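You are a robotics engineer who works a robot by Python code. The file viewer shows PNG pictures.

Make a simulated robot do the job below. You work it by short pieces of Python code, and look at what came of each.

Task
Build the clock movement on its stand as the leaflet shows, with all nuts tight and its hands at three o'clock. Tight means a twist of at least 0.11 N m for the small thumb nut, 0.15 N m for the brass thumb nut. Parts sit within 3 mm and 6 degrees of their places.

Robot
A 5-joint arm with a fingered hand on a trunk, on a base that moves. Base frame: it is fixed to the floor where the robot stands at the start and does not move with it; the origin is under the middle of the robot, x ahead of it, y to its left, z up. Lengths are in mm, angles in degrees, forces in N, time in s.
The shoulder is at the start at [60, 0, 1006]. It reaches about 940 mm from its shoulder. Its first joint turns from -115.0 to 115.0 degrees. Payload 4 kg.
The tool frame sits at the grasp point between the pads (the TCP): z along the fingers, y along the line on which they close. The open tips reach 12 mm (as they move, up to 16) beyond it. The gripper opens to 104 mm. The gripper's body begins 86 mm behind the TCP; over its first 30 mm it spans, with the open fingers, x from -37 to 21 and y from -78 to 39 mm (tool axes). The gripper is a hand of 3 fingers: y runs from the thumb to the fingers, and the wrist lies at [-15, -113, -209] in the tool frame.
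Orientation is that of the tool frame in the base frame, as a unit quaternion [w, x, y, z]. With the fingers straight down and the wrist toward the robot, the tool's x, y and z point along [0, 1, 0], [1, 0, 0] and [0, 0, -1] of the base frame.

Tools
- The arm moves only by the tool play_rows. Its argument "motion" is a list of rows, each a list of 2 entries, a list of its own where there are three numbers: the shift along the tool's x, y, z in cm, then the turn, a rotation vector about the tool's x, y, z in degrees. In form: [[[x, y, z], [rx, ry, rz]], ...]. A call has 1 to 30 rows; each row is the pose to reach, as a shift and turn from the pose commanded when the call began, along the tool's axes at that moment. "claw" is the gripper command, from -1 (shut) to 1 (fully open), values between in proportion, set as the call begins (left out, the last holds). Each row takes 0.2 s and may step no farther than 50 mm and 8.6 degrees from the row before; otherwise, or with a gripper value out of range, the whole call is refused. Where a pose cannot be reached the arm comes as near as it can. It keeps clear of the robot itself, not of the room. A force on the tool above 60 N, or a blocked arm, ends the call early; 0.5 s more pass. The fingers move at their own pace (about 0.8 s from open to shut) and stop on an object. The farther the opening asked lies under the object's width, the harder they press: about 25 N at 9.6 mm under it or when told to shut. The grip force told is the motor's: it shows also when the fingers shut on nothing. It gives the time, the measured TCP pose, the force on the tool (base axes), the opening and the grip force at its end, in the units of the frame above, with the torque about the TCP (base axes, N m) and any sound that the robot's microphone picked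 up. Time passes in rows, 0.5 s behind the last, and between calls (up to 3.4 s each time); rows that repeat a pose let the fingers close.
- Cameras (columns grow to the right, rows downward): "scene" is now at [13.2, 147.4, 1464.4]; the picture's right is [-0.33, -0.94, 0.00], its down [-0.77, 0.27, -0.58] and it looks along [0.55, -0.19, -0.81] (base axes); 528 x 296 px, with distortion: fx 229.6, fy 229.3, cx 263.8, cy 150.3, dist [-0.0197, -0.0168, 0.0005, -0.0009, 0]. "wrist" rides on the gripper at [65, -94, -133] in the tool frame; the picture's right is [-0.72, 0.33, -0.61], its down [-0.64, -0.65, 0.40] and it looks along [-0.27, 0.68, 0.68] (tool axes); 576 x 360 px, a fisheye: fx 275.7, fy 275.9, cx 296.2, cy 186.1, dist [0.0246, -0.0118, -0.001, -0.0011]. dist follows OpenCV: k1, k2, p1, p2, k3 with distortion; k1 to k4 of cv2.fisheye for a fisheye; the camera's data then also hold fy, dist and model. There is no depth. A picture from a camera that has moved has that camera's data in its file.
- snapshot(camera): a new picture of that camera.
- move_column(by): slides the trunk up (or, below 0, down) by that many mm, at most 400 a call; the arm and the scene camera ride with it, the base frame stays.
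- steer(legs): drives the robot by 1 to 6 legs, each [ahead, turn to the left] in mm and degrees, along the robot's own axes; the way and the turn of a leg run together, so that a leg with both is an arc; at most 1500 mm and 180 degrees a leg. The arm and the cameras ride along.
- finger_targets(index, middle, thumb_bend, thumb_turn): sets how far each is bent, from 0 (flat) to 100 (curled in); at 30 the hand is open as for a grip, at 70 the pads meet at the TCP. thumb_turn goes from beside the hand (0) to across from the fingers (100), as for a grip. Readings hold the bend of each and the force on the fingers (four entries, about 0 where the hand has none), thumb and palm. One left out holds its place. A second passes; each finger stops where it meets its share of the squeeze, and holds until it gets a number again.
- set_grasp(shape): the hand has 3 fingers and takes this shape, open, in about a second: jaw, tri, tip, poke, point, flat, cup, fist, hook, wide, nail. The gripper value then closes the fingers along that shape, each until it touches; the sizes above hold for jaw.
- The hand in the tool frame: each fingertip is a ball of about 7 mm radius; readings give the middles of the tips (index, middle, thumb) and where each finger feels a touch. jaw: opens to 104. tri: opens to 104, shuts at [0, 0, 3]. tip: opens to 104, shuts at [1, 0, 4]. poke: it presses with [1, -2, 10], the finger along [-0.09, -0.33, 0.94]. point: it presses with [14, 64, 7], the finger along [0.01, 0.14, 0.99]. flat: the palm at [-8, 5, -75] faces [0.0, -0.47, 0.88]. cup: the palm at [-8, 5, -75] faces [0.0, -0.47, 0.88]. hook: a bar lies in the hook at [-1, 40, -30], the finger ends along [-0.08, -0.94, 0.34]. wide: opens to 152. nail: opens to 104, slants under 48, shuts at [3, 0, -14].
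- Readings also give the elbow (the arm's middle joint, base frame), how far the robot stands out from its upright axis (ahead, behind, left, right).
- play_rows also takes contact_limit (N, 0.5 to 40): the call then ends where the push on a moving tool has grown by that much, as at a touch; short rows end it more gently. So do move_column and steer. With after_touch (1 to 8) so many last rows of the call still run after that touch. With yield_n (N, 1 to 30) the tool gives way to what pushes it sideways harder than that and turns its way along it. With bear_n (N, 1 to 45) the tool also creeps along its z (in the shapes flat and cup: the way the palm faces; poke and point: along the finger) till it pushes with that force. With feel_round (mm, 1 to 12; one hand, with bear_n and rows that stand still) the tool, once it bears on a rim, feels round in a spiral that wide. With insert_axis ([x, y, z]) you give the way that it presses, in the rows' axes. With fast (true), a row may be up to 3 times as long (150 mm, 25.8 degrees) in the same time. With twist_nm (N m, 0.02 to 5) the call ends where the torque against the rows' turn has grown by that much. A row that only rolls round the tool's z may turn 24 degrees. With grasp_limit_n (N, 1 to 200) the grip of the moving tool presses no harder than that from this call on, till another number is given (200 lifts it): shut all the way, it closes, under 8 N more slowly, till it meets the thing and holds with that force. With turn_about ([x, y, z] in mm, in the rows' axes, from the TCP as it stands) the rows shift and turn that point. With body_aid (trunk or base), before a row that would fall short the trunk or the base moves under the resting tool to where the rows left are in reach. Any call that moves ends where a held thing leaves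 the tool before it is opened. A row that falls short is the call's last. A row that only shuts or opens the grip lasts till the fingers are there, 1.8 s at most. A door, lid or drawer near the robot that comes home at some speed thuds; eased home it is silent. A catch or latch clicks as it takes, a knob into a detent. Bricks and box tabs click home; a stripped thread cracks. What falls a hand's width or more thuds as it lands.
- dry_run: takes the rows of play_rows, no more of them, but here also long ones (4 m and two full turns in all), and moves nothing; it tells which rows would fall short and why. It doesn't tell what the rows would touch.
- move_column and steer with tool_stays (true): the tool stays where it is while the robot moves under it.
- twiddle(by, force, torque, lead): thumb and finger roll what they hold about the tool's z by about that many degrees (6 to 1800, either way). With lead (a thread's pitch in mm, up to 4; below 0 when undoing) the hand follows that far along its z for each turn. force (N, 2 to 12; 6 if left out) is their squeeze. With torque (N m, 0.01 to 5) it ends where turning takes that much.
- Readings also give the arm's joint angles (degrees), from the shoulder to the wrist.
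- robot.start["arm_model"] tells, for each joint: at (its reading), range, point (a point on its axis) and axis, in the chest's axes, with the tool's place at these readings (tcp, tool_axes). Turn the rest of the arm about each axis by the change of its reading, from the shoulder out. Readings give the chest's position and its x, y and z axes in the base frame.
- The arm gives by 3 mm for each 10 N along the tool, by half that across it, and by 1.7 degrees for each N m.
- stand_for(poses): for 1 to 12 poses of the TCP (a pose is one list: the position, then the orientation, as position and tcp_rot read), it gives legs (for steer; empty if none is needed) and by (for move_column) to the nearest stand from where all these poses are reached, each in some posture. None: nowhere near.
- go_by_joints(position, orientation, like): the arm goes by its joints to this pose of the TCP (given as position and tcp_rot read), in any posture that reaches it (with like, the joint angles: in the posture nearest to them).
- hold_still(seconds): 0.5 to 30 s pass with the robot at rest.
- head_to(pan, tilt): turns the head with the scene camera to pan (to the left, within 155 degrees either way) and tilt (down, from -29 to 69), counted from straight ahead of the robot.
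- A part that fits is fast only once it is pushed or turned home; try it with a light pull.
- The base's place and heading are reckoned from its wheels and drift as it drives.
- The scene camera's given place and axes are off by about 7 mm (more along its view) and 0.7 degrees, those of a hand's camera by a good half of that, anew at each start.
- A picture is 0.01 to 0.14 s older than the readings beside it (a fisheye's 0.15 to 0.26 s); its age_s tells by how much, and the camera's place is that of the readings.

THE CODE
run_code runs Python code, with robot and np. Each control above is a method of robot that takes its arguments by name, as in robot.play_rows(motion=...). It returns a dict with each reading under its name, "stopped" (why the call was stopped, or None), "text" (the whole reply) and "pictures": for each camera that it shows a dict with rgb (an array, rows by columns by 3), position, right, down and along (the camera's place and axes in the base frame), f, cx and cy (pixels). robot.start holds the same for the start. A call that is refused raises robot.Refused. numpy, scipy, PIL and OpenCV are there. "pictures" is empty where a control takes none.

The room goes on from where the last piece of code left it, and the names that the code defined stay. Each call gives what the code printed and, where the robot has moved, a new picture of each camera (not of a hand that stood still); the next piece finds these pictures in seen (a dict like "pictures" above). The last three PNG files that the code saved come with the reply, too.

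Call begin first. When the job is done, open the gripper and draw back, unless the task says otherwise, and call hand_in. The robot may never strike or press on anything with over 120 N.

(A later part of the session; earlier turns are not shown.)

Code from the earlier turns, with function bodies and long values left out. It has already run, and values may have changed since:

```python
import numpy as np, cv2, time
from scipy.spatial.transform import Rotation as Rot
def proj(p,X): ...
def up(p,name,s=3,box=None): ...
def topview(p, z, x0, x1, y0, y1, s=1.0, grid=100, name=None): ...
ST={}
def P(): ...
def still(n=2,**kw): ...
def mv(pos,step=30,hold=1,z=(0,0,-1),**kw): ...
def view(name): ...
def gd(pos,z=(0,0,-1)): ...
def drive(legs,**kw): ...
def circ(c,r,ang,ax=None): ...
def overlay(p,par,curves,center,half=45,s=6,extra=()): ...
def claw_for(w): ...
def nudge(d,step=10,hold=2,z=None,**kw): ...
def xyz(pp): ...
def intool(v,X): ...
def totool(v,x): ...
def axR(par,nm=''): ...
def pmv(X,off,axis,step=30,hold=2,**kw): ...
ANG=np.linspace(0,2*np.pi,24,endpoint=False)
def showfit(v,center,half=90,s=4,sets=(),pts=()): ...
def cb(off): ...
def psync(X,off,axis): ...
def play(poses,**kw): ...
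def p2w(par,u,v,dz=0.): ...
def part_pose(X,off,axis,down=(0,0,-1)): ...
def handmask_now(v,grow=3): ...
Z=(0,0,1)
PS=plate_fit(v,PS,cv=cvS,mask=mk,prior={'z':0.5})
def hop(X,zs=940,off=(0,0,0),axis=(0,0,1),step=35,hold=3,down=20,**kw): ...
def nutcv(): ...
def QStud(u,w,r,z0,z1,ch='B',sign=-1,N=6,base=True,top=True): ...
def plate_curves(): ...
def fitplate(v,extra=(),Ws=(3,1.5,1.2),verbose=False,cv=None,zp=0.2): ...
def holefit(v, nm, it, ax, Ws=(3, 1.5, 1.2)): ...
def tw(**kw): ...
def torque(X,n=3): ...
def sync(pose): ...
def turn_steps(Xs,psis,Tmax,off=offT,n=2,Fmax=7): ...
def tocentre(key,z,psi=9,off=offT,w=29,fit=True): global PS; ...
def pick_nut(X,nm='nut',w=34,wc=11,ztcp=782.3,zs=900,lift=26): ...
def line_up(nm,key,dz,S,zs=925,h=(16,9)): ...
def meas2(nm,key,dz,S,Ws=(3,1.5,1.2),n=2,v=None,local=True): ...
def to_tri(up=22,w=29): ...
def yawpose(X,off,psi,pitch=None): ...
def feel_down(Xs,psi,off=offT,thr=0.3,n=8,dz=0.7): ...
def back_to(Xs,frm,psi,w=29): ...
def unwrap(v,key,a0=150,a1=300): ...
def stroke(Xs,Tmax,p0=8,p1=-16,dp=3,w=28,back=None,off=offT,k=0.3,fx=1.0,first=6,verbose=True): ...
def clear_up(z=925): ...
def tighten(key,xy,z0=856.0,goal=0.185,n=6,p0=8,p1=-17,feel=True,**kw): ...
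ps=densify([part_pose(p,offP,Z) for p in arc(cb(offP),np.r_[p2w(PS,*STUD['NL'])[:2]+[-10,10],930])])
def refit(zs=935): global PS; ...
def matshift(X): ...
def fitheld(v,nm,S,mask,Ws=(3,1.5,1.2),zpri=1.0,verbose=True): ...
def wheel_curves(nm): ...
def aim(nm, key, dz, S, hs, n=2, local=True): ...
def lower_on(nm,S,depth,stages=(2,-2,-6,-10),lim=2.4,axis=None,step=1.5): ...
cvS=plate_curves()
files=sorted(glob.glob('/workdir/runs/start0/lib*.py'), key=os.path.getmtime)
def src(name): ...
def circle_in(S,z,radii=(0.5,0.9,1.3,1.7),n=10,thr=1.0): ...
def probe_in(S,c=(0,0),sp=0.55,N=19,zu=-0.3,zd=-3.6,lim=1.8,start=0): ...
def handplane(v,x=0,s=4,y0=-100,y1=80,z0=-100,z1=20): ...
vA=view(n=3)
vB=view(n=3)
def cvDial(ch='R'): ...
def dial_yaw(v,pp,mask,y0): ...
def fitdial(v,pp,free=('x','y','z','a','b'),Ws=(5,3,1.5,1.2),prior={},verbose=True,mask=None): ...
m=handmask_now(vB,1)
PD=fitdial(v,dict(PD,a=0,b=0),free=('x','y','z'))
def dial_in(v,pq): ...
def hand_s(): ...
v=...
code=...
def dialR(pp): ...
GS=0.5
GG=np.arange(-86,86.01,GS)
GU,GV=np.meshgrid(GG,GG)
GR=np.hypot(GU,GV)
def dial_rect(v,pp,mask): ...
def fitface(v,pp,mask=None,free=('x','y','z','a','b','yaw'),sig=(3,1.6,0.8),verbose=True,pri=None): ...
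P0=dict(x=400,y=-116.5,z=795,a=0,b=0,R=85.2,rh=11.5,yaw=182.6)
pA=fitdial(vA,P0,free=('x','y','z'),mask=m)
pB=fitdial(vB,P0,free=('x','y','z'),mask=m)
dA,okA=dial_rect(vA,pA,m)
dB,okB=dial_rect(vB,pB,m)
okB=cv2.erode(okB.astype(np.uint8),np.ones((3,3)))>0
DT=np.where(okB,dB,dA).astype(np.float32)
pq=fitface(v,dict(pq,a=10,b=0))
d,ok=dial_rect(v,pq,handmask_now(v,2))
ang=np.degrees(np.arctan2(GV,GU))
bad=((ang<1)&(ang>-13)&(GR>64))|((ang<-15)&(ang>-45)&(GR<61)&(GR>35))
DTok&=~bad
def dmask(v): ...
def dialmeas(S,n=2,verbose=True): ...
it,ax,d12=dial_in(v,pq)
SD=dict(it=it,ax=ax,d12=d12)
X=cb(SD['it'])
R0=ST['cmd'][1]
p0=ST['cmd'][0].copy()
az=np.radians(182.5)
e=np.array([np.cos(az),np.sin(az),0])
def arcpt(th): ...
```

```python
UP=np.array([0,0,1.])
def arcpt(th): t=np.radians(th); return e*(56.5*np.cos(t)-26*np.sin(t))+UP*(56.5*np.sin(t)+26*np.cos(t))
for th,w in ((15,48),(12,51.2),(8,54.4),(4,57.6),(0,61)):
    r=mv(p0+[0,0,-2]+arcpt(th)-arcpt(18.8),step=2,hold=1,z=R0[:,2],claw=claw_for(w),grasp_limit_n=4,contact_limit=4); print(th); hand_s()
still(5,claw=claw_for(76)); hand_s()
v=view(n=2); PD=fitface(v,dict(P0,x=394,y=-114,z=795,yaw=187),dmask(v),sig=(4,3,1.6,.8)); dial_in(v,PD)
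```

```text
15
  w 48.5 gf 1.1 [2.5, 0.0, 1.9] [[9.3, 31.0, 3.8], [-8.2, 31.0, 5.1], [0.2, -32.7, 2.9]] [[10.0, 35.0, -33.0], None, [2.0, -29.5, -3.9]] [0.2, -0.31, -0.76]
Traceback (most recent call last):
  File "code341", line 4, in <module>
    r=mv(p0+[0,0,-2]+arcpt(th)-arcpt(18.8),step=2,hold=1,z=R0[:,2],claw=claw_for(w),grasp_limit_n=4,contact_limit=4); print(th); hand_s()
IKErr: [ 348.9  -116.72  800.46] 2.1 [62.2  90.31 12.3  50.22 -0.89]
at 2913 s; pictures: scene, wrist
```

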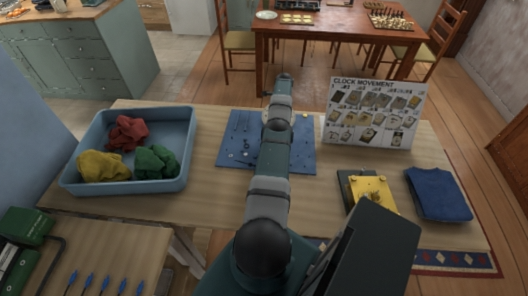

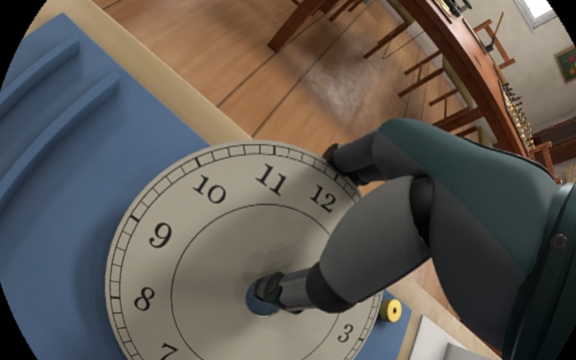

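```python
ot=np.array([0,-30,0.]); Xt=cb(ot)
def axp(deg): return np.array([0,np.sin(np.radians(deg)),np.cos(np.radians(deg))])
for th,w,pt in ((13,51.6,7.5),(9,54.8,5),(5,58,3),(2,61.2,1.5)):
    r=pmv(Xt+arcpt(th)-arcpt(15)+[0,0,0.3*(10-pt)],ot,axp(pt),step=2,hold=2,claw=claw_for(w),grasp_limit_n=4,contact_limit=4); print(th); hand_s()
still(5,claw=claw_for(76)); hand_s()
v=view(n=2); PD=fitface(v,dict(P0,x=394,y=-114,z=795,yaw=187),dmask(v),sig=(4,3,1.6,.8)); dial_in(v,PD)
```

```text
13
  w 52.2 gf 0.0 [0.5, 0.0, 0.5] [[8.8, 32.6, 4.0], [-8.1, 32.2, 4.1], [-0.6, -35.5, 4.0]] [[10.4, 34.5, -32.4], None, [2.4, -29.9, -5.0]] [-0.19, -0.15, -0.95]
9
  w 52.9 gf 1.7 [2.0, 0.0, 2.5] [[8.8, 32.6, 4.0], [-8.5, 31.5, 4.9], [-0.1, -35.6, 2.7]] [[9.8, 36.3, -28.4], None, [1.0, -31.4, -5.2]] [0.05, 0.13, 0.22]
5
  w 57.3 gf 0.0 [0.6, 0.1, 0.2] [[8.6, 35.4, 3.7], [-8.0, 34.3, 3.7], [-0.1, -36.9, 3.0]] [[9.9, 35.7, -25.0], None, None] [-0.21, -0.39, -0.01]
2
  w 62.2 gf 0.0 [0.6, 0.1, 0.7] [[9.4, 39.3, 3.5], [-8.8, 36.4, 4.1], [-0.5, -39.5, 3.3]] [[8.9, 37.7, -11.8], None, [1.1, -33.7, -1.6]] [0.19, 0.11, -0.43]
  w 79.0 gf 0.0 [0.0, 0.3, 0.1] [[7.8, 45.5, 4.1], [-8.7, 45.3, 3.8], [-0.4, -46.8, 2.5]] None [-0.29, -0.01, -0.2]
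  face {'x': 387.2, 'y': -113.63, 'z': 796.45, 'a': -0.25, 'b': -0.27, 'yaw': 186.55} corr 0.98 7679
  in tool [ -1.44 -45.49   1.7 ] axis deg [-0.27  1.22] 12 dir 5.4
at 2919 s; pictures: scene, wrist
```

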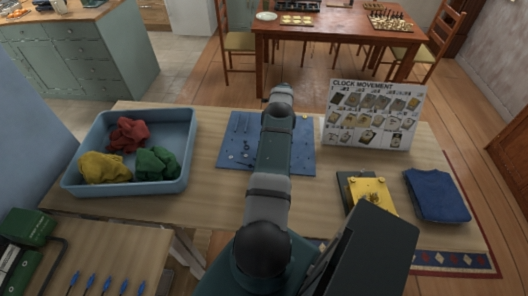

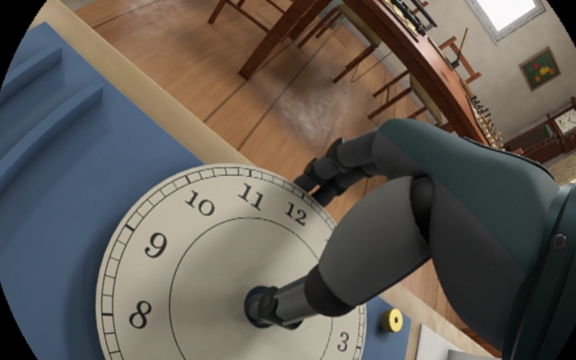

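```python
it,ax,d12=dial_in(v,PD); SD=dict(it=it,ax=ax,d12=d12)
def dial_grip(SD,goal=(0,-46.8,-1.6),tilt=-2.7):
    goal=np.array(goal,float)
    for k in range(2):
        X=cb(SD['it']); pmv(X,goal,axp(tilt),step=1.5,hold=3,contact_limit=3); SD.update(it=goal.copy(),ax=axp(tilt)); dialmeas(SD,verbose=False)
        if np.abs(SD['it']-goal).max()<0.4: break
dial_grip(SD)
still(10,claw=claw_for(62),grasp_limit_n=5); hand_s(); dialmeas(SD,verbose=False)
for k in range(3):
    r=nudge([0,0,2],step=1,hold=4); hand_s(); dialmeas(SD,verbose=False)
```

```text
in tool [ -1.44 -45.49   1.7 ] axis deg [-0.27  1.22] 12 dir 5.4
  in tool [ -0.48 -47.24  -0.62] axis deg [-0.24 -2.82] 12 dir 5.4
  in tool [  0.57 -46.37  -1.77] axis deg [-0.2  -2.76] 12 dir 5.5
  w 67.6 gf 4.8 [2.4, 1.9, 4.4] [[8.7, 38.7, 4.3], [-9.4, 41.1, 4.6], [-0.1, -43.0, 2.4]] [[9.0, 32.5, 4.1], [-9.0, 35.3, 4.8], [0.1, -37.5, 2.0]] [-0.22, 0.07, 0.06]
  in tool [  0.65 -49.63  -2.28] axis deg [-0.23 -2.83] 12 dir 5.3
  w 67.6 gf 5.4 [2.5, 1.9, 4.6] [[8.7, 38.7, 4.3], [-9.4, 41.1, 4.6], [-0.1, -43.0, 2.4]] [[9.1, 33.2, 3.9], [-8.9, 34.6, 3.9], [0.0, -37.6, 2.0]] [-0.15, 0.01, -0.61]
  in tool [  0.46 -49.65  -1.5 ] axis deg [-0.21 -2.26] 12 dir 5.4
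  w 67.6 gf 5.2 [2.4, 1.9, 4.7] [[8.7, 38.7, 4.3], [-9.4, 41.1, 4.6], [-0.1, -43.0, 2.4]] [[10.0, 33.1, 3.4], [-8.9, 35.1, 4.2], [-0.4, -36.8, 2.3]] [-0.36, 0.06, -1.54]
  in tool [  0.43 -49.66  -0.92] axis deg [-0.06 -1.83] 12 dir 5.4
  w 67.8 gf 5.2 [2.5, 1.9, 4.6] [[8.7, 38.7, 4.3], [-9.4, 41.1, 4.6], [-0.1, -43.0, 2.4]] [[8.7, 33.1, 3.5], [-8.8, 34.5, 4.1], [-0.5, -36.9, 3.5]] [-0.14, -0.27, -1.53]
  in tool [  0.42 -49.66  -0.81] axis deg [-0.04 -1.75] 12 dir 5.4
at 2928 s; pictures: scene, wrist
```

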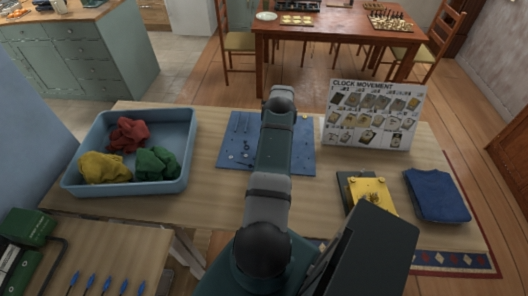

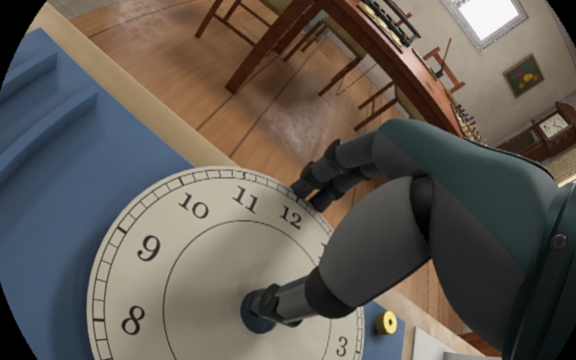

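```python
for k in range(2):
    still(25); hand_s(); dialmeas(SD,verbose=False)
X=cb(SD['it']); ps=[part_pose(X+d,SD['it'],SD['ax']) for d in ([0,0,6],[0,0,0],[0,0,6],[0,0,0],[8,0,3],[-4,0,3],[0,8,3],[0,-8,3],[0,8,3],[0,0,1],[0,0,1],[0,0,1])]
play(ps); hand_s(); dialmeas(SD,verbose=False)
```

```text
w 67.8 gf 5.3 [2.5, 1.8, 4.6] [[8.7, 38.7, 4.3], [-9.4, 41.1, 4.6], [-0.1, -43.0, 2.4]] [[9.2, 33.6, 3.7], [-9.4, 35.2, 4.3], [-0.1, -36.9, 3.6]] [0.0, -0.1, -1.34]
  in tool [  0.42 -49.66  -0.79] axis deg [-0.04 -1.73] 12 dir 5.4
  w 67.8 gf 4.6 [2.4, 1.9, 4.6] [[8.7, 38.7, 4.3], [-9.4, 41.1, 4.6], [-0.1, -43.0, 2.4]] [[9.0, 32.6, 3.3], [-9.6, 35.5, 3.9], [-0.1, -36.7, 3.2]] [0.07, 0.04, -1.38]
  in tool [  0.42 -49.66  -0.76] axis deg [-0.04 -1.72] 12 dir 5.4
  w 67.4 gf 5.4 [2.5, 1.9, 4.5] [[8.7, 38.7, 4.3], [-9.4, 41.1, 4.6], [-0.1, -43.0, 2.4]] [[8.0, 33.3, 3.8], [-9.0, 35.2, 4.4], [0.7, -37.3, 3.0]] [-0.44, 0.09, -1.57]
  in tool [  0.32 -49.7   -0.07] axis deg [-0.13 -1.21] 12 dir 5.4
at 2941 s; pictures: scene, wrist
```

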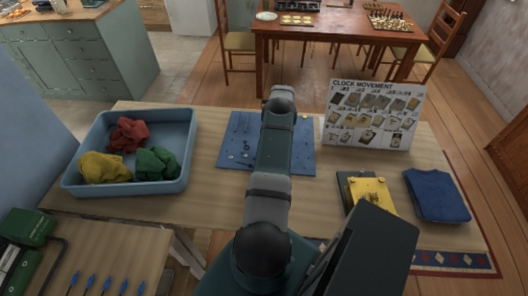

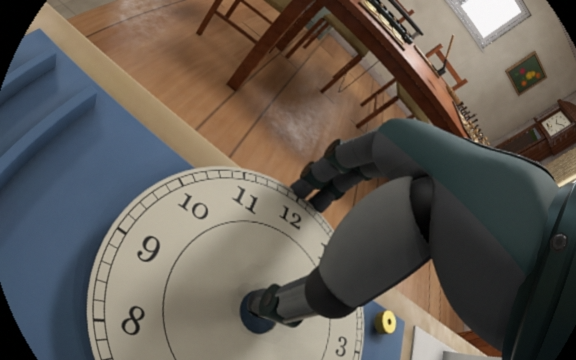

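```python
X=cb(SD['it']); r=pmv([X[0],X[1],794.5],SD['it'],SD['ax'],step=1.2,hold=2,contact_limit=2.5); hand_s()
still(5,claw=claw_for(79)); dialmeas(SD,verbose=False)
dial_grip(SD,goal=(0,-46.8,-4.0),tilt=-4.0)
still(10,claw=claw_for(60),grasp_limit_n=7.5); hand_s(); dialmeas(SD,verbose=False)
r=nudge([0,0,6],step=1,hold=4); hand_s(); dialmeas(SD,verbose=False)
still(20); dialmeas(SD,verbose=False)
X=cb(SD['it']); ps=[part_pose(X+d,SD['it'],SD['ax']) for d in ([0,0,6],[0,0,0],[0,0,6],[0,0,0],[8,0,3],[-4,0,3],[0,8,3],[0,-8,3],[0,8,3],[0,0,1],[0,0,1],[0,0,1])]
play(ps); hand_s(); dialmeas(SD,verbose=False)
```

```text
w 67.4 gf 4.6 [2.4, 1.9, 4.4] [[8.7, 38.7, 4.3], [-9.4, 41.1, 4.6], [-0.1, -43.0, 2.4]] [[9.3, 32.9, 3.5], [-8.8, 34.9, 4.0], [0.3, -36.4, 2.6]] [-0.33, 0.26, 0.15]
  in tool [  0.79 -50.08  -1.58] axis deg [-0.32 -1.21] 12 dir 5.1
  in tool [  0.54 -47.17  -4.68] axis deg [-0.11 -4.29] 12 dir 4.8
  in tool [ -0.3  -46.23  -3.79] axis deg [-0.15 -4.29] 12 dir 4.8
  w 65.2 gf 7.2 [4.0, 3.4, 7.6] [[8.8, 38.7, 3.3], [-7.7, 40.8, 3.2], [-0.6, -40.6, 3.3]] [[8.2, 34.1, 2.3], [-9.2, 36.1, 3.4], [-0.2, -35.5, -0.3]] [0.03, 0.04, 0.15]
  in tool [ -0.3  -48.39  -4.48] axis deg [-0.14 -4.35] 12 dir 4.4
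  w 65.3 gf 7.3 [3.9, 3.5, 7.7] [[8.8, 38.7, 3.3], [-7.7, 40.8, 3.2], [-0.6, -40.6, 3.3]] [[7.9, 34.5, 3.3], [-9.5, 35.6, 2.8], [1.1, -36.3, 0.7]] [-0.1, -0.03, -1.44]
  in tool [  0.   -48.43  -4.13] axis deg [ 0.45 -4.06] 12 dir 4.2
  in tool [  0.   -48.43  -4.13] axis deg [ 0.45 -4.06] 12 dir 4.2
  w 65.4 gf 7.4 [3.8, 3.3, 7.5] [[8.8, 38.7, 3.3], [-7.8, 40.1, 4.4], [0.8, -40.9, 3.5]] [[10.0, 34.1, 3.8], [-8.7, 35.9, 2.9], [0.8, -36.2, 0.4]] [-0.09, -0.07, -1.73]
  in tool [  0.49 -48.56  -3.99] axis deg [ 0.29 -3.94] 12 dir 3.8
at 2958 s; pictures: scene, wrist
```

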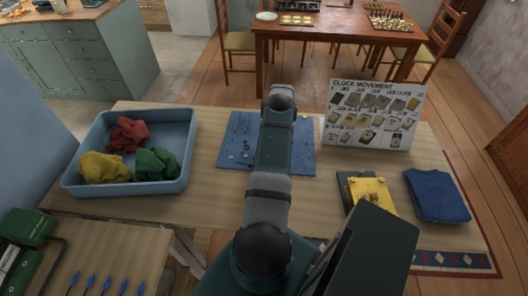

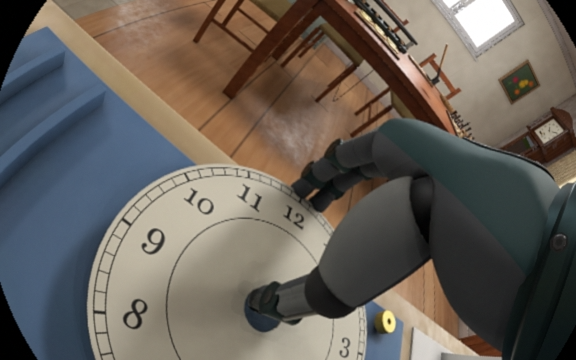

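```python
code=r'''
def smv(X,S,vmax=14,key='it',hold=2,**kw):
    # smooth move of a held part's point, its axis kept upright
    a=cb(S[key]); X=np.array(X,float); n=max(2,int(np.ceil(np.linalg.norm(X-a)*1.57/vmax))); t=(1-np.cos(np.linspace(0,np.pi,n+1)[1:]))/2
    ps=[part_pose(a+(X-a)*s,S[key],S['ax']) for s in t]
    return play(ps+ps[-1:]*hold,**kw)
'''
open('/workdir/runs/start0/lib62.py','w').write(code); exec(code); files.append('/workdir/runs/start0/lib62.py')
X=cb(SD['it']); smv([X[0]+10,X[1],828],SD,vmax=7,hold=0); smv([540,-150,828],SD,vmax=16); hand_s(); dialmeas(SD,verbose=False)
smv([690,-190,828],SD,vmax=16); hand_s(); dialmeas(SD,verbose=False)
```

```text
w 65.3 gf 7.6 [3.8, 3.2, 7.3] [[8.8, 38.7, 3.3], [-7.8, 40.1, 4.4], [0.8, -40.9, 3.5]] [[8.6, 33.9, 3.6], [-9.2, 35.6, 3.0], [1.0, -34.9, 0.2]] [-0.01, 0.15, -1.86]
  in tool [  0.62 -48.65  -4.01] axis deg [ 0.31 -3.92] 12 dir 3.7
  w 65.2 gf 7.5 [3.3, 3.4, 6.9] [[10.6, 39.4, 4.1], [-9.0, 39.8, 3.7], [-0.4, -40.9, 3.1]] [[9.9, 33.9, 3.7], [-8.5, 34.7, 4.2], [0.1, -35.8, 0.4]] [0.34, -0.02, -1.47]
  in tool [ -0.33 -48.78  -3.98] axis deg [ 1.08 -3.97] 12 dir 4.4
at 2967 s; pictures: scene, wrist
```

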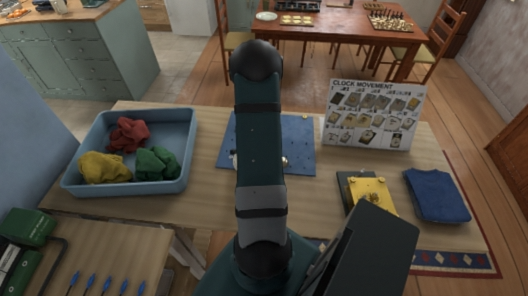

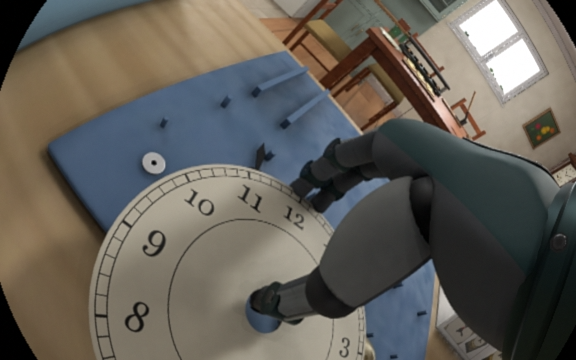

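```python
drive([[-218,0]]); hand_s(); dialmeas(SD,verbose=False); print(P(),ST['cmd'][0])
psync(cb(SD['it']),SD['it'],SD['ax']); smv([690,-190,828],SD,vmax=16); dialmeas(SD,verbose=False)
drive([[-215,0]]); hand_s(); dialmeas(SD,verbose=False); print(P())
```

```text
base [1240.9, 162.4, -115.9] shoulder [1214.41  106.77 1117.28]
  w 65.2 gf 7.4 [3.3, 3.3, 6.8] [[8.8, 38.9, 4.0], [-9.0, 39.8, 3.7], [-0.4, -40.9, 3.1]] [[8.9, 33.9, 4.7], [-10.5, 34.7, 4.2], [-0.3, -37.1, -0.3]] [0.39, -0.07, -1.21]
  in tool [  0.17 -48.86  -3.86] axis deg [ 1.09 -3.88] 12 dir 3.8
[738.9 -11.3 827.1] [738.9 -11.3 827.1]
  in tool [  0.79 -49.17  -3.65] axis deg [ 1.88 -3.75] 12 dir 3.4
base [1332.6, 352.7, -116.0] shoulder [1309.38  300.53 1117.29]
  w 64.5 gf 7.5 [3.0, 3.4, 6.8] [[9.1, 37.7, 4.6], [-9.0, 38.6, 4.0], [0.3, -40.2, 3.2]] [[9.5, 32.6, 4.3], [-8.8, 34.5, 4.5], [0.5, -37.2, 0.0]] [-0.01, -0.12, -1.56]
  in tool [  0.89 -49.32  -3.54] axis deg [ 1.75 -3.64] 12 dir 3.4
[740.4 -18.4 827.4]
at 2976 s; pictures: scene, wrist
```

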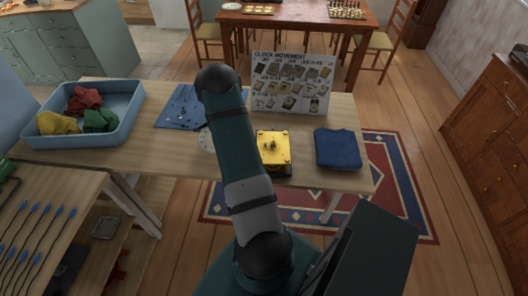

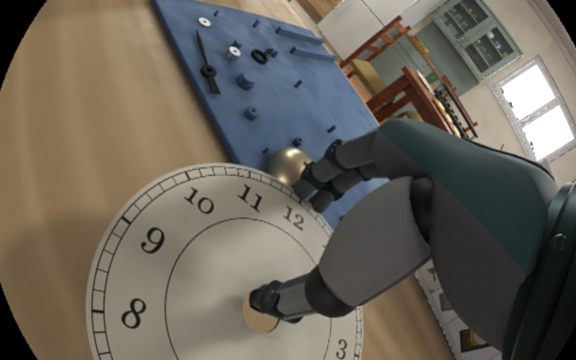

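```python
psync(cb(SD['it']),SD['it'],SD['ax']); smv([808,20,800],SD,vmax=8); dialmeas(SD,verbose=False)
r=pmv([808,20,784],SD['it'],SD['ax'],step=1.2,hold=2,contact_limit=2.5); hand_s(); print(cb(SD['it']))
still(5,claw=claw_for(79)); hand_s(); dialmeas(SD)
X=cb(SD['it']); pmv(X,[0,-47.5,SD['it'][2]],SD['ax'],hold=1)
nudge([0,0,25],step=4,hold=2,contact_limit=3); v=view(n=2); PD=fitface(v,SD['pq'],dmask(v))
```

```text
in tool [  1.25 -49.7   -3.35] axis deg [-0.13 -3.33] 12 dir 2.9
  extra: {'stopped in row 15': "the force on the tool changed by as much as was asked; the commanded pose now lies on the row's line, as far a"}
  w 61.7 gf 7.8 [3.3, 2.5, 6.0] [[9.1, 37.7, 4.6], [-7.6, 40.2, 4.0], [-1.0, -38.8, 2.2]] [[7.7, 34.0, 2.9], [-8.4, 33.4, 4.8], [-1.2, -36.4, -1.5]] [-0.14, 0.33, -1.18]
[808.02  20.01 784.95]
  w 78.1 gf 0.1 [0.0, 0.1, 0.0] [[9.0, 47.2, 3.4], [-8.9, 47.1, 4.0], [-0.8, -48.7, 3.5]] None [0.18, -0.04, -0.1]
  face {'x': np.float64(807.18), 'y': np.float64(21.54), 'z': np.float64(785.91), 'a': np.float64(0.02), 'b': np.float64(-0.19), 'yaw': np.float64(211.65)} corr 0.98 7770
  in tool [  0.17 -49.84  -4.07] axis deg [ 0.02 -3.36] 12 dir 3.9
  face {'x': np.float64(807.1), 'y': np.float64(20.93), 'z': np.float64(786.05), 'a': np.float64(-0.07), 'b': np.float64(-0.25), 'yaw': np.float64(211.66)} corr 0.97 8259
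at 2987 s; pictures: scene, wrist
```

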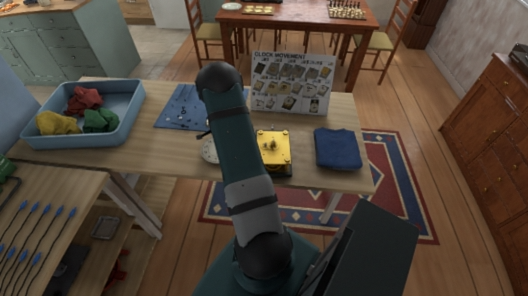

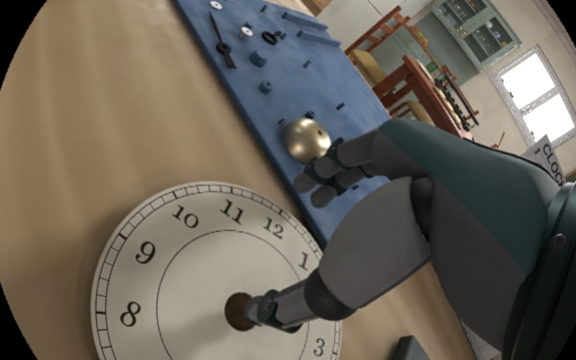

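```python
nudge([0,0,40],step=15,hold=0)
hop(p2w(PS,45,-30,90),zs=950,hold=2); gd(p2w(PS,45,-30,90)); still(3); v1=view(n=3)
src('plate_search')
m1=handmask_now(v1,1)
save(topview(v1,847,690,930,140,390,s=4,grid=50),'a.png')
```

```text
# none plate_search
at 2993 s; pictures: scene, wrist, a.png
```

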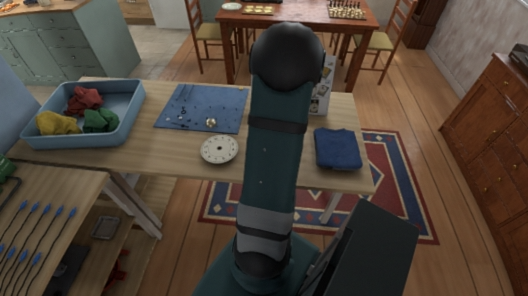

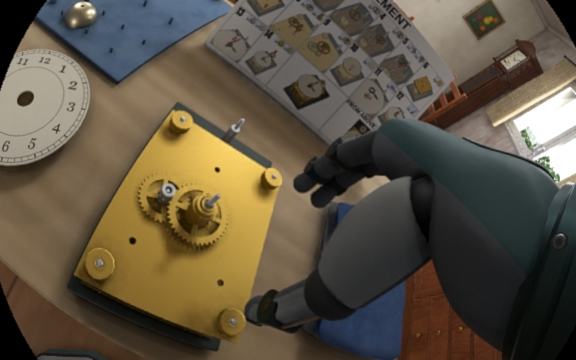

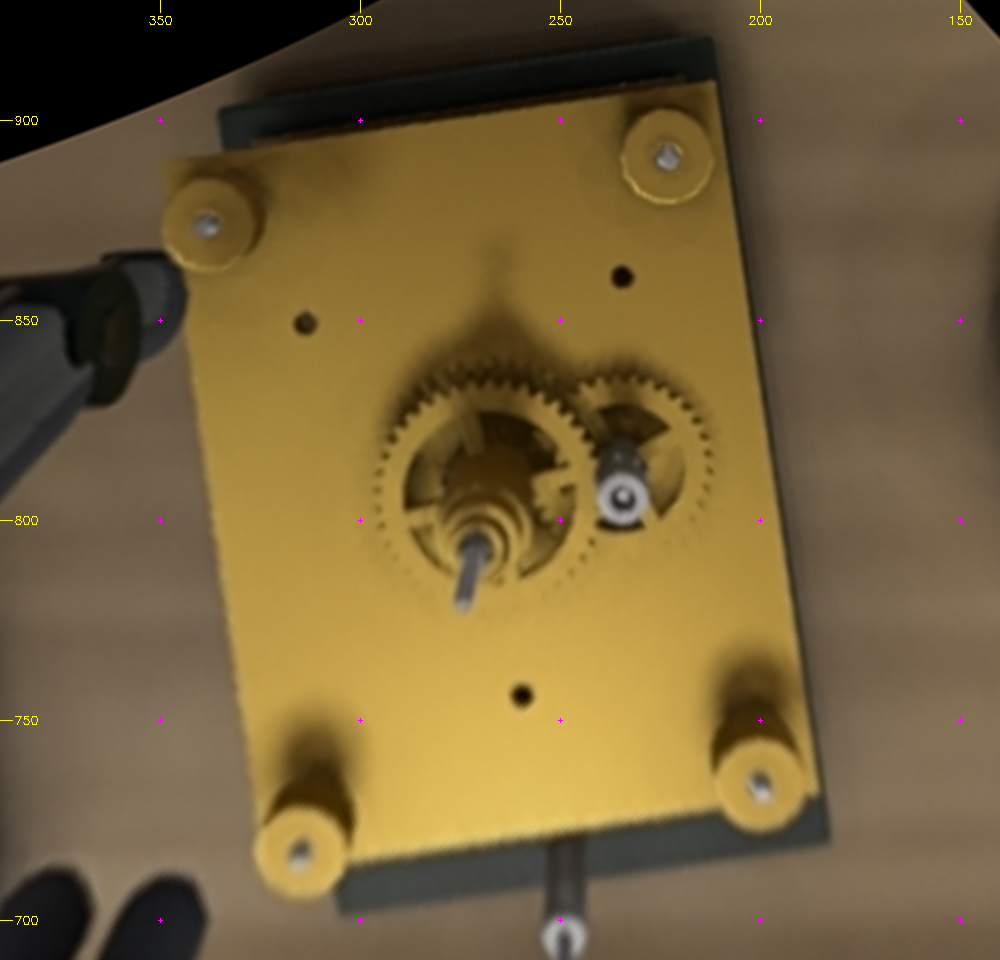

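```python
PSprev=dict(PS); PS.update(x=810.5,y=267.6,yaw=188.5)
Pa=fitplate(v1,Ws=(4,2,1.2),verbose=True)
mv(p2w(PS,20,-10,80),step=10,hold=3); v2=view(n=3); Pb=fitplate(v2,Ws=(4,2,1.2),verbose=True)
PS.update({k:float(np.mean([Pa[k],Pb[k]])) for k in('x','y','yaw')}); print(PS)
it=np.array([0,-48.5,-4]); 
p,R=part_pose(xyz(PD),it,axp(-4)); a0=np.degrees(np.arctan2(R[1,1],R[0,1]))%360
p,R=part_pose(p2w(PS,0,8,40),it,axp(-4)); a1=np.degrees(np.arctan2(R[1,1],R[0,1]))%360
print(a0,a1,PD['yaw']-a0+a1)
pd2=fitface(v1,PD,handmask_now(v1,2),free=('x','y','yaw'))
save(np.hstack([gain(up(v2,None,6,(190,190,340,320))),showfit(v2,p2w(PS,0,0,10),130,3,[(Pb,cvS,(0,255,0))])]),'a.png')
```

```text
x=810.74±0.07 y=267.59±0.06 z=847.21±0.12 yaw=188.39±0.06 | n 140 med 0.12
x=810.58±0.08 y=267.27±0.06 z=846.73±0.13 yaw=188.45±0.06 | n 121 med 0.11
{'x': 810.6629882828806, 'y': 267.4284538034169, 'z': 847.0, 'yaw': 188.4201520671137, 'hu': 55, 'hv': 75, 'fu': 40, 'fv': -45, 'ft': 55, 'rh': 2.5, 'rc': 3.4, 'rf': 2.5, 'wu': 70, 'wv': 90, 'th': 4, 'a': 0, 'b': 0}
207.60462480338157 182.17186105938535 186.22779217060176
  face {'x': np.float64(807.5), 'y': np.float64(21.12), 'z': np.float64(786.05), 'a': np.float64(-0.07), 'b': np.float64(-0.25), 'yaw': np.float64(211.71)} corr 0.96 7689
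at 2995 s; pictures: scene, wrist, a.png
```

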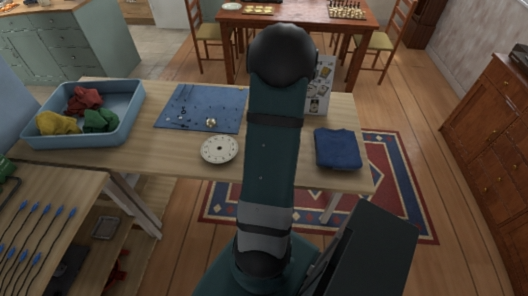

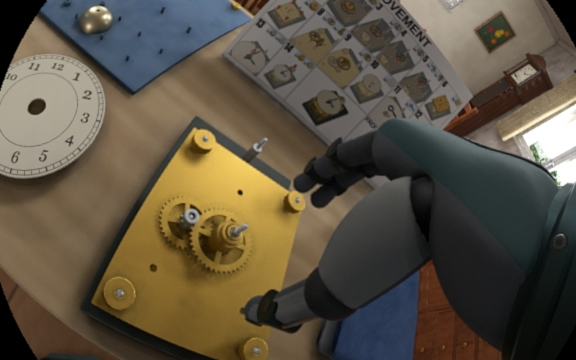

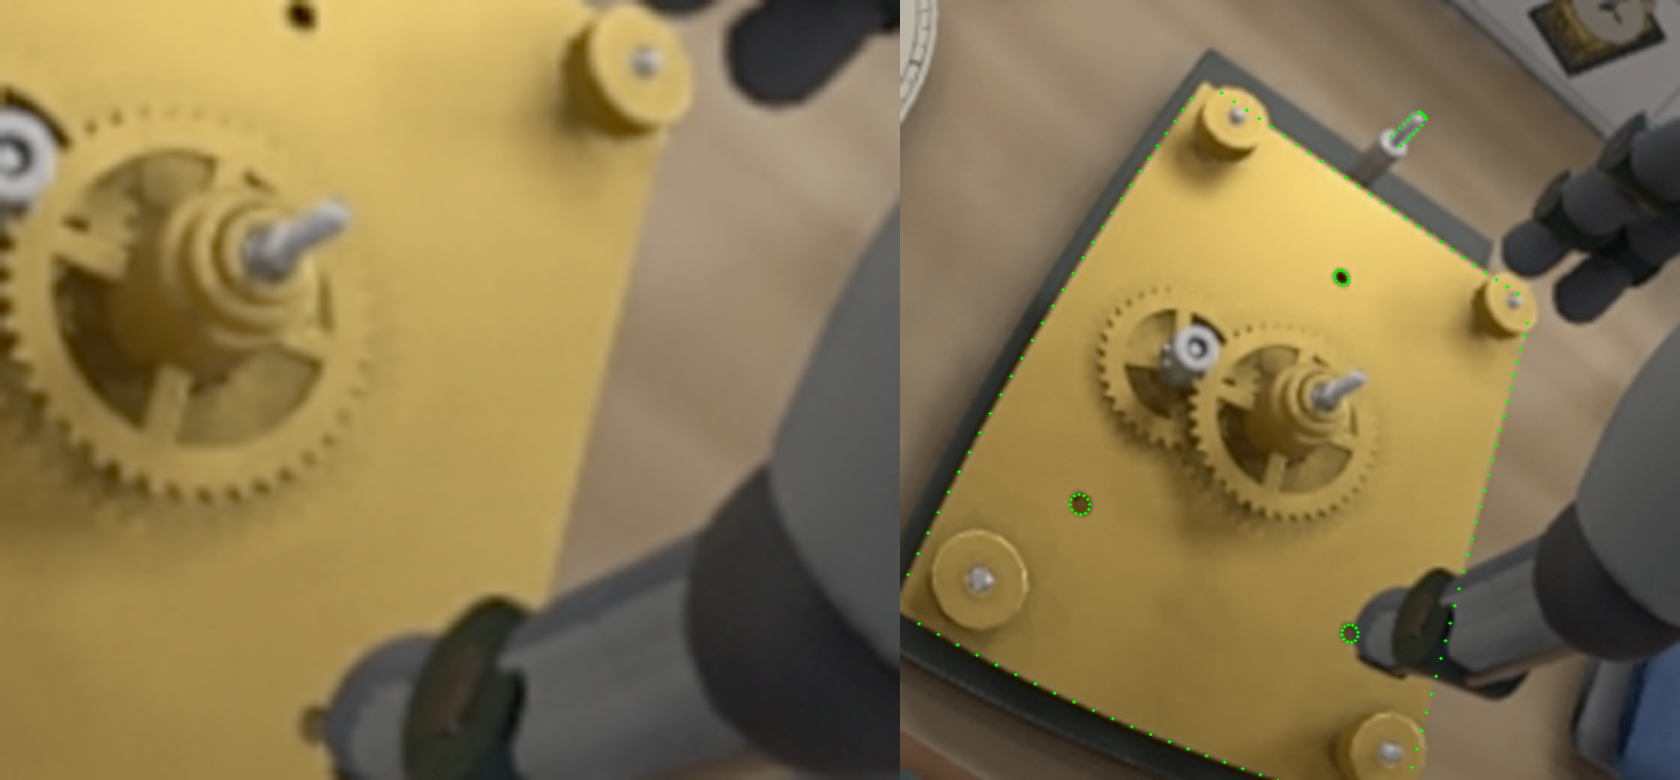

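```python
goal=np.array([0,-47.,-4.0]); SD.update(it=goal.copy(),ax=axp(-4))
hop(xyz(PD)+[0,0,40],zs=945,off=goal,axis=axp(-4),hold=0); psync(xyz(PD)+[0,0,25],goal,axp(-4)); still(3)
v=view(n=2); PD=fitface(v,PD,dmask(v)); X=cb(goal)+xyz(PD)-totool(v,goal)
pmv(X+[0,0,19],goal,axp(-4),hold=2); r=pmv(X,goal,axp(-4),step=2,hold=3,contact_limit=2.5); hand_s()
dialmeas(SD,verbose=False); dial_grip(SD,goal=(0,-46.8,-4.0),tilt=-4.0)
still(10,claw=claw_for(60),grasp_limit_n=7); hand_s(); dialmeas(SD,verbose=False)
r=nudge([0,0,6],step=1,hold=4); hand_s(); dialmeas(SD,verbose=False)
```

```text
face {'x': np.float64(807.11), 'y': np.float64(21.32), 'z': np.float64(786.56), 'a': np.float64(-0.11), 'b': np.float64(-0.33), 'yaw': np.float64(211.74)} corr 0.98 8163
  w 78.1 gf 0.1 [0.0, 0.0, 0.1] [[9.0, 47.2, 3.4], [-8.9, 47.1, 4.0], [-0.8, -48.7, 3.5]] None [-0.52, -0.21, -0.15]
  in tool [  0.27 -46.36  -4.41] axis deg [-0.27 -4.18] 12 dir 4.3
  in tool [  0.28 -46.33  -4.39] axis deg [-0.27 -4.17] 12 dir 4.3
  in tool [ -0.55 -46.79  -3.56] axis deg [-0.29 -4.17] 12 dir 4.3
  w 64.7 gf 7.4 [2.5, 4.2, 7.0] [[8.6, 38.5, 3.6], [-9.4, 40.5, 4.7], [0.2, -40.6, 2.9]] [[8.9, 33.9, 3.7], [-8.9, 34.5, 3.9], [-1.0, -36.8, 0.6]] [-0.05, 0.05, 0.07]
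  in tool [  0.23 -48.48  -4.17] axis deg [-0.24 -4.31] 12 dir 3.5
  w 64.7 gf 6.8 [2.6, 4.3, 7.3] [[8.6, 38.5, 3.6], [-9.4, 40.5, 4.7], [0.2, -40.6, 2.9]] [[9.7, 34.3, 4.1], [-9.0, 35.3, 3.9], [-0.8, -36.2, -0.5]] [0.06, -0.14, -1.35]
  in tool [  0.09 -48.5   -3.93] axis deg [ 1.08 -4.11] 12 dir 3.5
at 3010 s; pictures: scene, wrist
```

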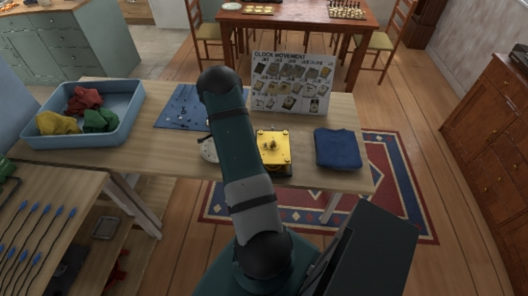

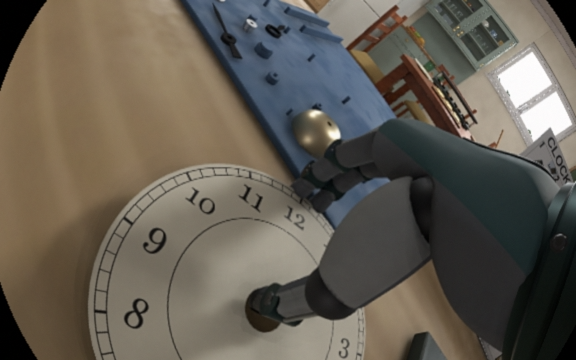

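```python
def dial_pose_yaw(X,ax):
    p,R=part_pose(X,SD['it'],ax); d=R@SD['d12']; return np.degrees(np.arctan2(d[1],d[0]))%360
ey=np.array([np.cos(np.radians(184)),np.sin(np.radians(184)),0])
XT=p2w(PS,0,0,73)+8.4*ey
for dx in(-0.02,0,0.02): print(dx,dial_pose_yaw(XT,SD['ax']+[dx,0,0]))
X=cb(SD['it']); smv([X[0],X[1]+20,921],SD,vmax=12,hold=0); smv(XT,SD,vmax=16,hold=3); hand_s(); dialmeas(SD,verbose=True)
v=SD['v']
def showstud(v,half=45,s=9):
    pts=[(p2w(PS,0,0,[49.3,35,31]),(0,255,255)),(circ(p2w(PS,0,0,49.3),2,ANG[::2]),(0,255,0)),(circ(p2w(PS,0,0,31),6,ANG[::2]),(0,255,0))]
    return showfit(v,xyz(SD['pq']),half,s,[(SD['pq'],cvDial()[1:],(255,0,0))],pts)
save(np.hstack([showstud(v),showfit(v,xyz(SD['pq']),45,9)]),'a.png')
```

```text
-0.02 185.52620668045057
0 187.0859721023414
0.02 188.64245258289725
  w 64.8 gf 6.8 [2.8, 4.7, 7.8] [[8.6, 38.5, 3.6], [-9.4, 40.5, 4.7], [1.4, -42.1, 3.3]] [[7.7, 34.7, 3.5], [-8.7, 34.9, 4.1], [0.4, -35.9, 0.3]] [-0.09, -0.1, -1.21]
  face {'x': np.float64(802.16), 'y': np.float64(265.73), 'z': np.float64(919.78), 'a': np.float64(0.32), 'b': np.float64(-0.17), 'yaw': np.float64(186.39)} corr 0.98 7596
  in tool [  0.73 -48.61  -3.84] axis deg [ 0.97 -3.9 ] 12 dir 2.8
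at 3019 s; pictures: scene, wrist, a.png
```

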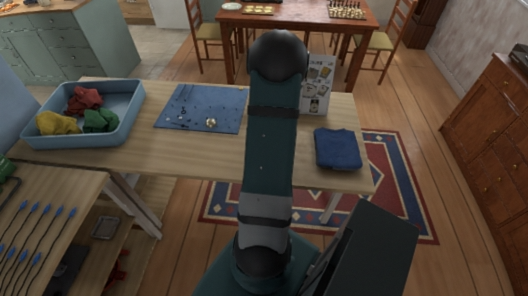

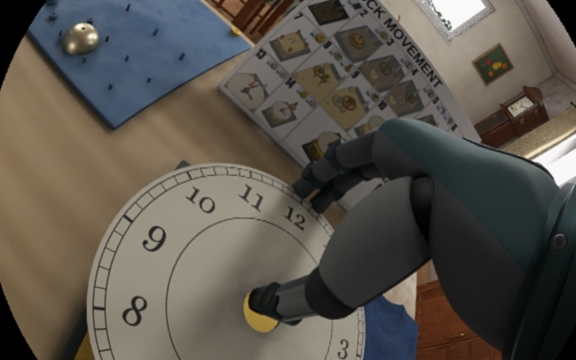

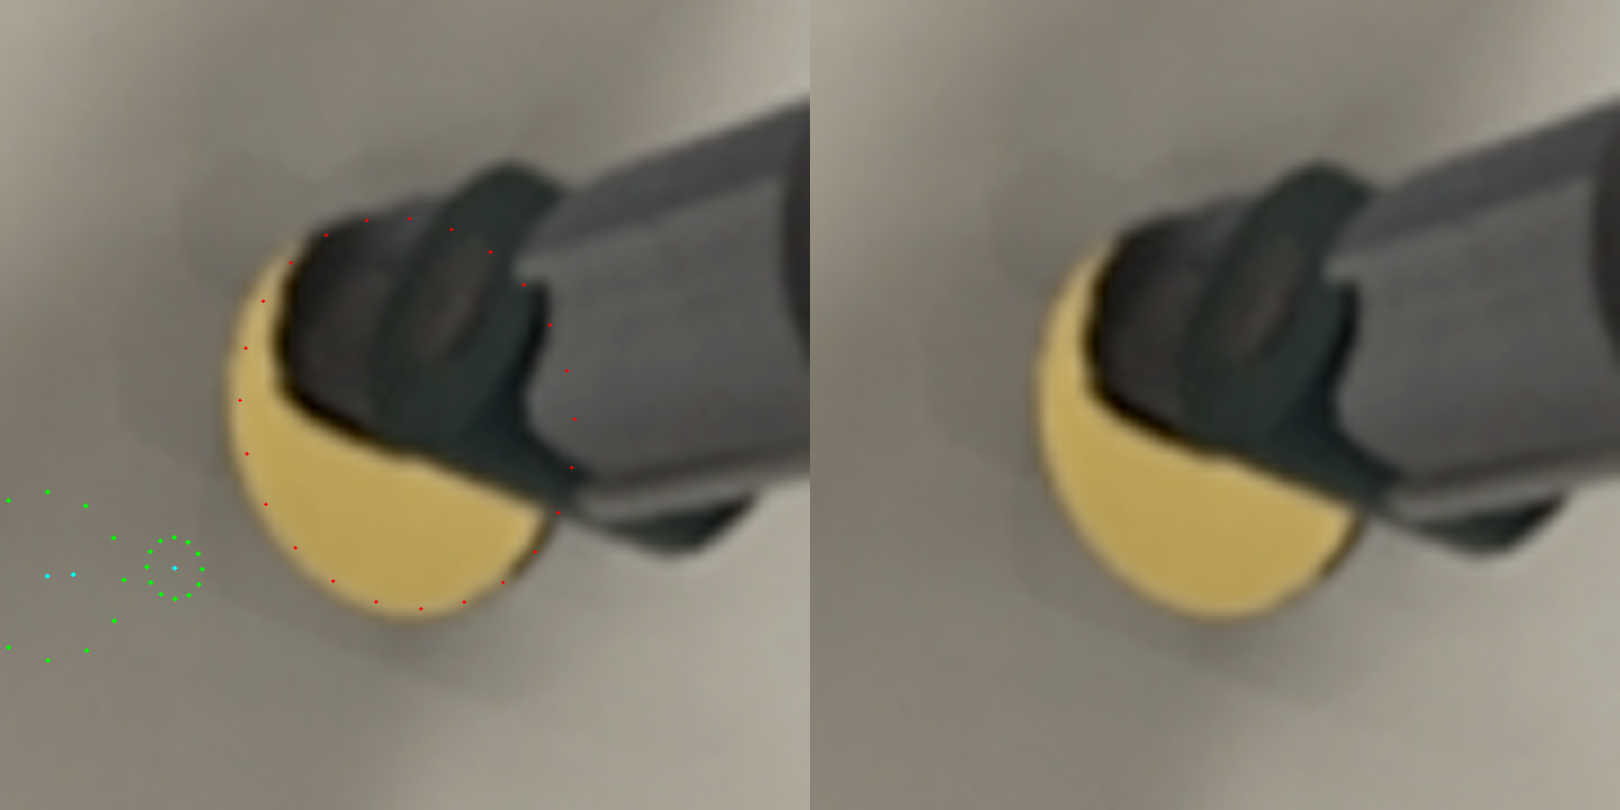

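```python
axw=SD['ax']+[0.024,0,0]; axw/=np.linalg.norm(axw)
XT=p2w(PS,0,0,66)+8.3*ey; pmv(XT,SD['it'],axw,step=3,hold=1)
r=pmv(XT+[0,0,-12],SD['it'],axw,step=2,hold=3,contact_limit=2.2); hand_s(); dialmeas(SD,n=3)
v=SD['v']; print('stud in tool',intool(v,p2w(PS,0,0,49.3)))
save(np.hstack([showstud(v),showfit(v,xyz(SD['pq']),45,9)]),'a.png')
```

```text
w 65.2 gf 7.0 [2.7, 4.8, 7.9] [[8.6, 38.5, 3.6], [-9.4, 40.5, 4.7], [0.0, -40.9, 3.8]] [[8.3, 34.2, 4.4], [-9.7, 35.4, 4.1], [0.9, -35.7, -0.6]] [0.11, 0.08, -1.41]
  face {'x': np.float64(802.52), 'y': np.float64(266.97), 'z': np.float64(900.23), 'a': np.float64(0.27), 'b': np.float64(-1.33), 'yaw': np.float64(188.32)} corr 0.98 7553
  in tool [  0.08 -48.67  -3.78] axis deg [ 0.9  -3.84] 12 dir 3.2
stud in tool [  0.51 -57.08  -0.44]
at 3022 s; pictures: scene, wrist, a.png
```

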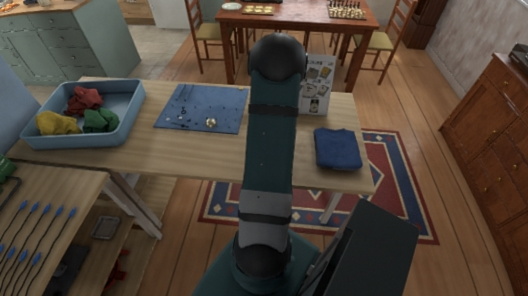

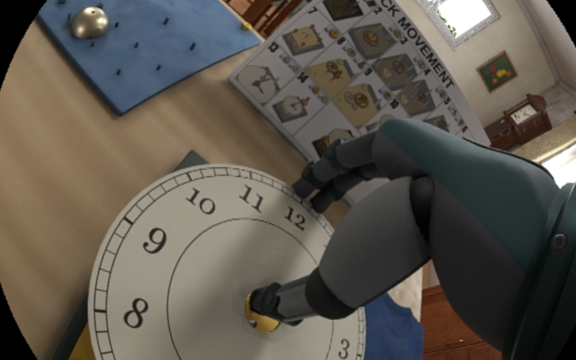

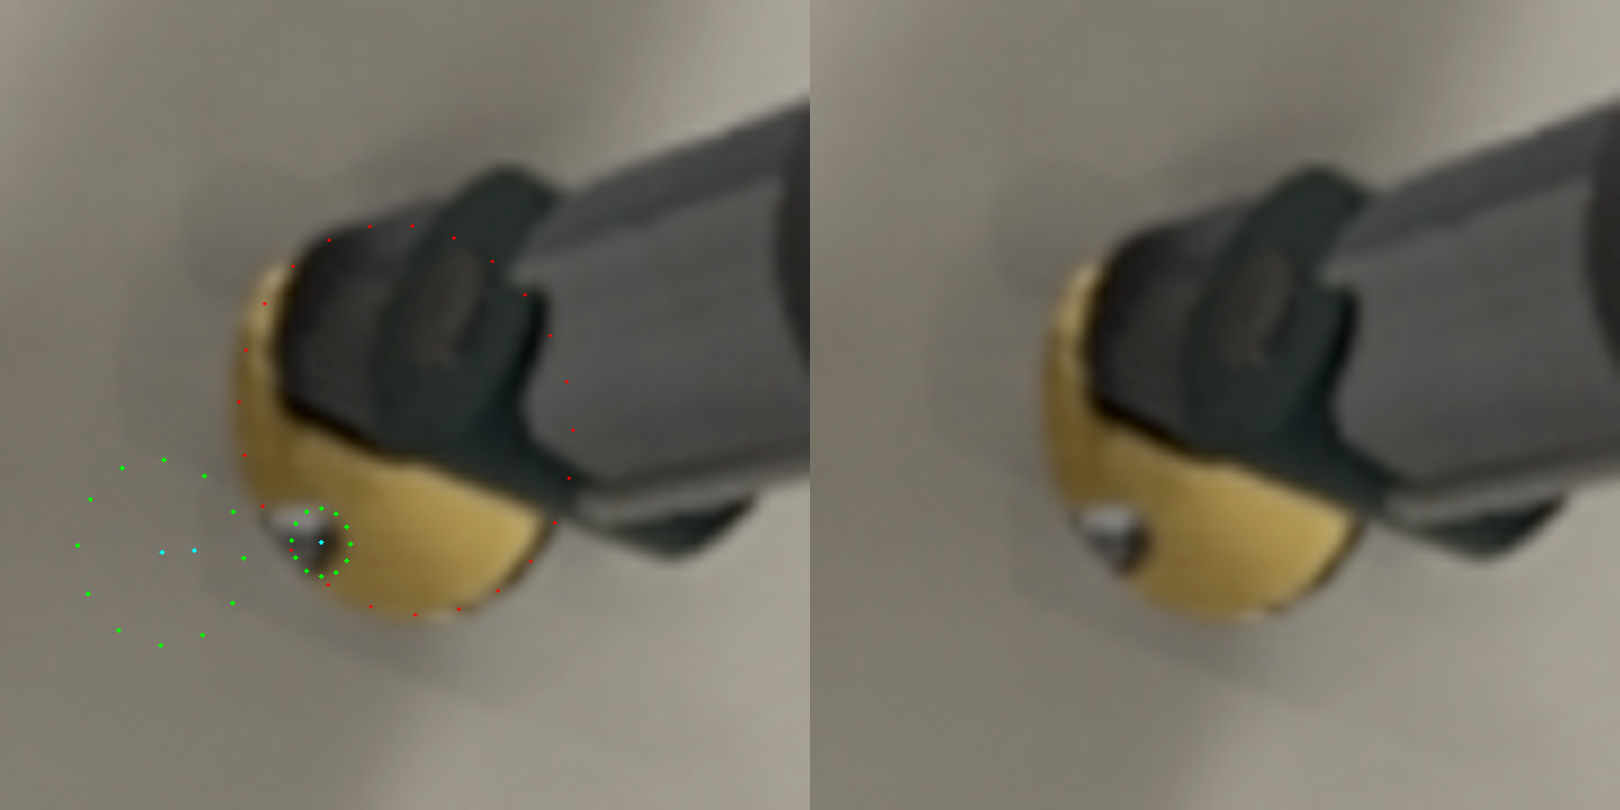

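```python
XT=cb(SD['it']); F0=-1.35
for dz in (48,44,42,40,38.5,37):
    r=pmv([XT[0],XT[1],847+dz+0.6],SD['it'],axw,step=1,hold=3,contact_limit=2.0); print(dz,round(cb(SD['it'])[2]-847.6,1),'STOP' if r['stopped'] else ''); hand_s()
    if ST['mean force'][2]>F0+0.9 and not r['stopped'] or (r['stopped'] and ST['ft_force'][2]>F0+1.0): break
dialmeas(SD,n=3); v=SD['v']; print('stud in tool',intool(v,p2w(PS,0,0,49.3)))
save(np.hstack([showstud(v),showfit(v,xyz(SD['pq']),45,9)]),'a.png')
```

```text
48 48.0 
  w 65.2 gf 7.1 [2.5, 4.7, 7.9] [[8.6, 38.5, 3.6], [-9.4, 40.5, 4.7], [0.0, -40.9, 3.8]] [[7.7, 33.1, 3.9], [-9.8, 34.9, 3.5], [0.1, -36.0, -0.6]] [0.32, 0.22, -1.48]
44 44.0 
  w 65.2 gf 6.6 [2.6, 4.8, 7.8] [[8.6, 38.5, 3.6], [-9.4, 40.5, 4.7], [0.0, -40.9, 3.8]] [[7.6, 33.8, 5.0], [-9.4, 35.1, 3.2], [0.4, -36.1, 0.2]] [-0.05, -0.06, -1.29]
42 42.0 
  w 65.2 gf 7.1 [2.6, 4.7, 7.6] [[8.6, 38.5, 3.6], [-9.4, 40.5, 4.7], [0.0, -40.9, 3.8]] [[8.4, 33.3, 4.5], [-9.5, 34.2, 3.4], [-0.2, -36.0, -0.2]] [0.15, -0.02, -1.43]
40 40.0 
  w 65.2 gf 6.8 [2.7, 4.5, 7.5] [[8.6, 38.5, 3.6], [-9.4, 40.5, 4.7], [1.1, -41.0, 3.3]] [[7.7, 34.0, 4.0], [-9.1, 34.9, 3.6], [-0.1, -36.4, 0.1]] [-0.05, 0.29, -1.76]
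38.5 38.5 
  w 65.3 gf 7.7 [2.6, 4.7, 7.6] [[8.6, 38.5, 3.6], [-9.4, 40.5, 4.7], [-0.2, -40.8, 3.2]] [[7.9, 34.0, 3.9], [-8.9, 35.8, 4.6], [0.1, -35.8, 0.2]] [0.08, 0.0, -1.16]
37 37.0 
  w 65.2 gf 7.0 [2.8, 5.2, 9.3] [[8.6, 38.5, 3.6], [-9.4, 40.5, 4.7], [-0.2, -40.8, 3.2]] [[7.8, 34.2, 4.5], [-9.7, 34.7, 4.2], [-0.6, -37.5, 0.2]] [-0.73, -0.11, -0.89]
  face {'x': np.float64(801.49), 'y': np.float64(268.12), 'z': np.float64(884.41), 'a': np.float64(0.33), 'b': np.float64(-1.39), 'yaw': np.float64(188.22)} corr 0.98 7564
  in tool [  0.19 -48.64  -3.74] axis deg [ 0.84 -3.78] 12 dir 3.1
stud in tool [  1.22 -56.86 -16.28]
at 3031 s; pictures: scene, wrist, a.png
```

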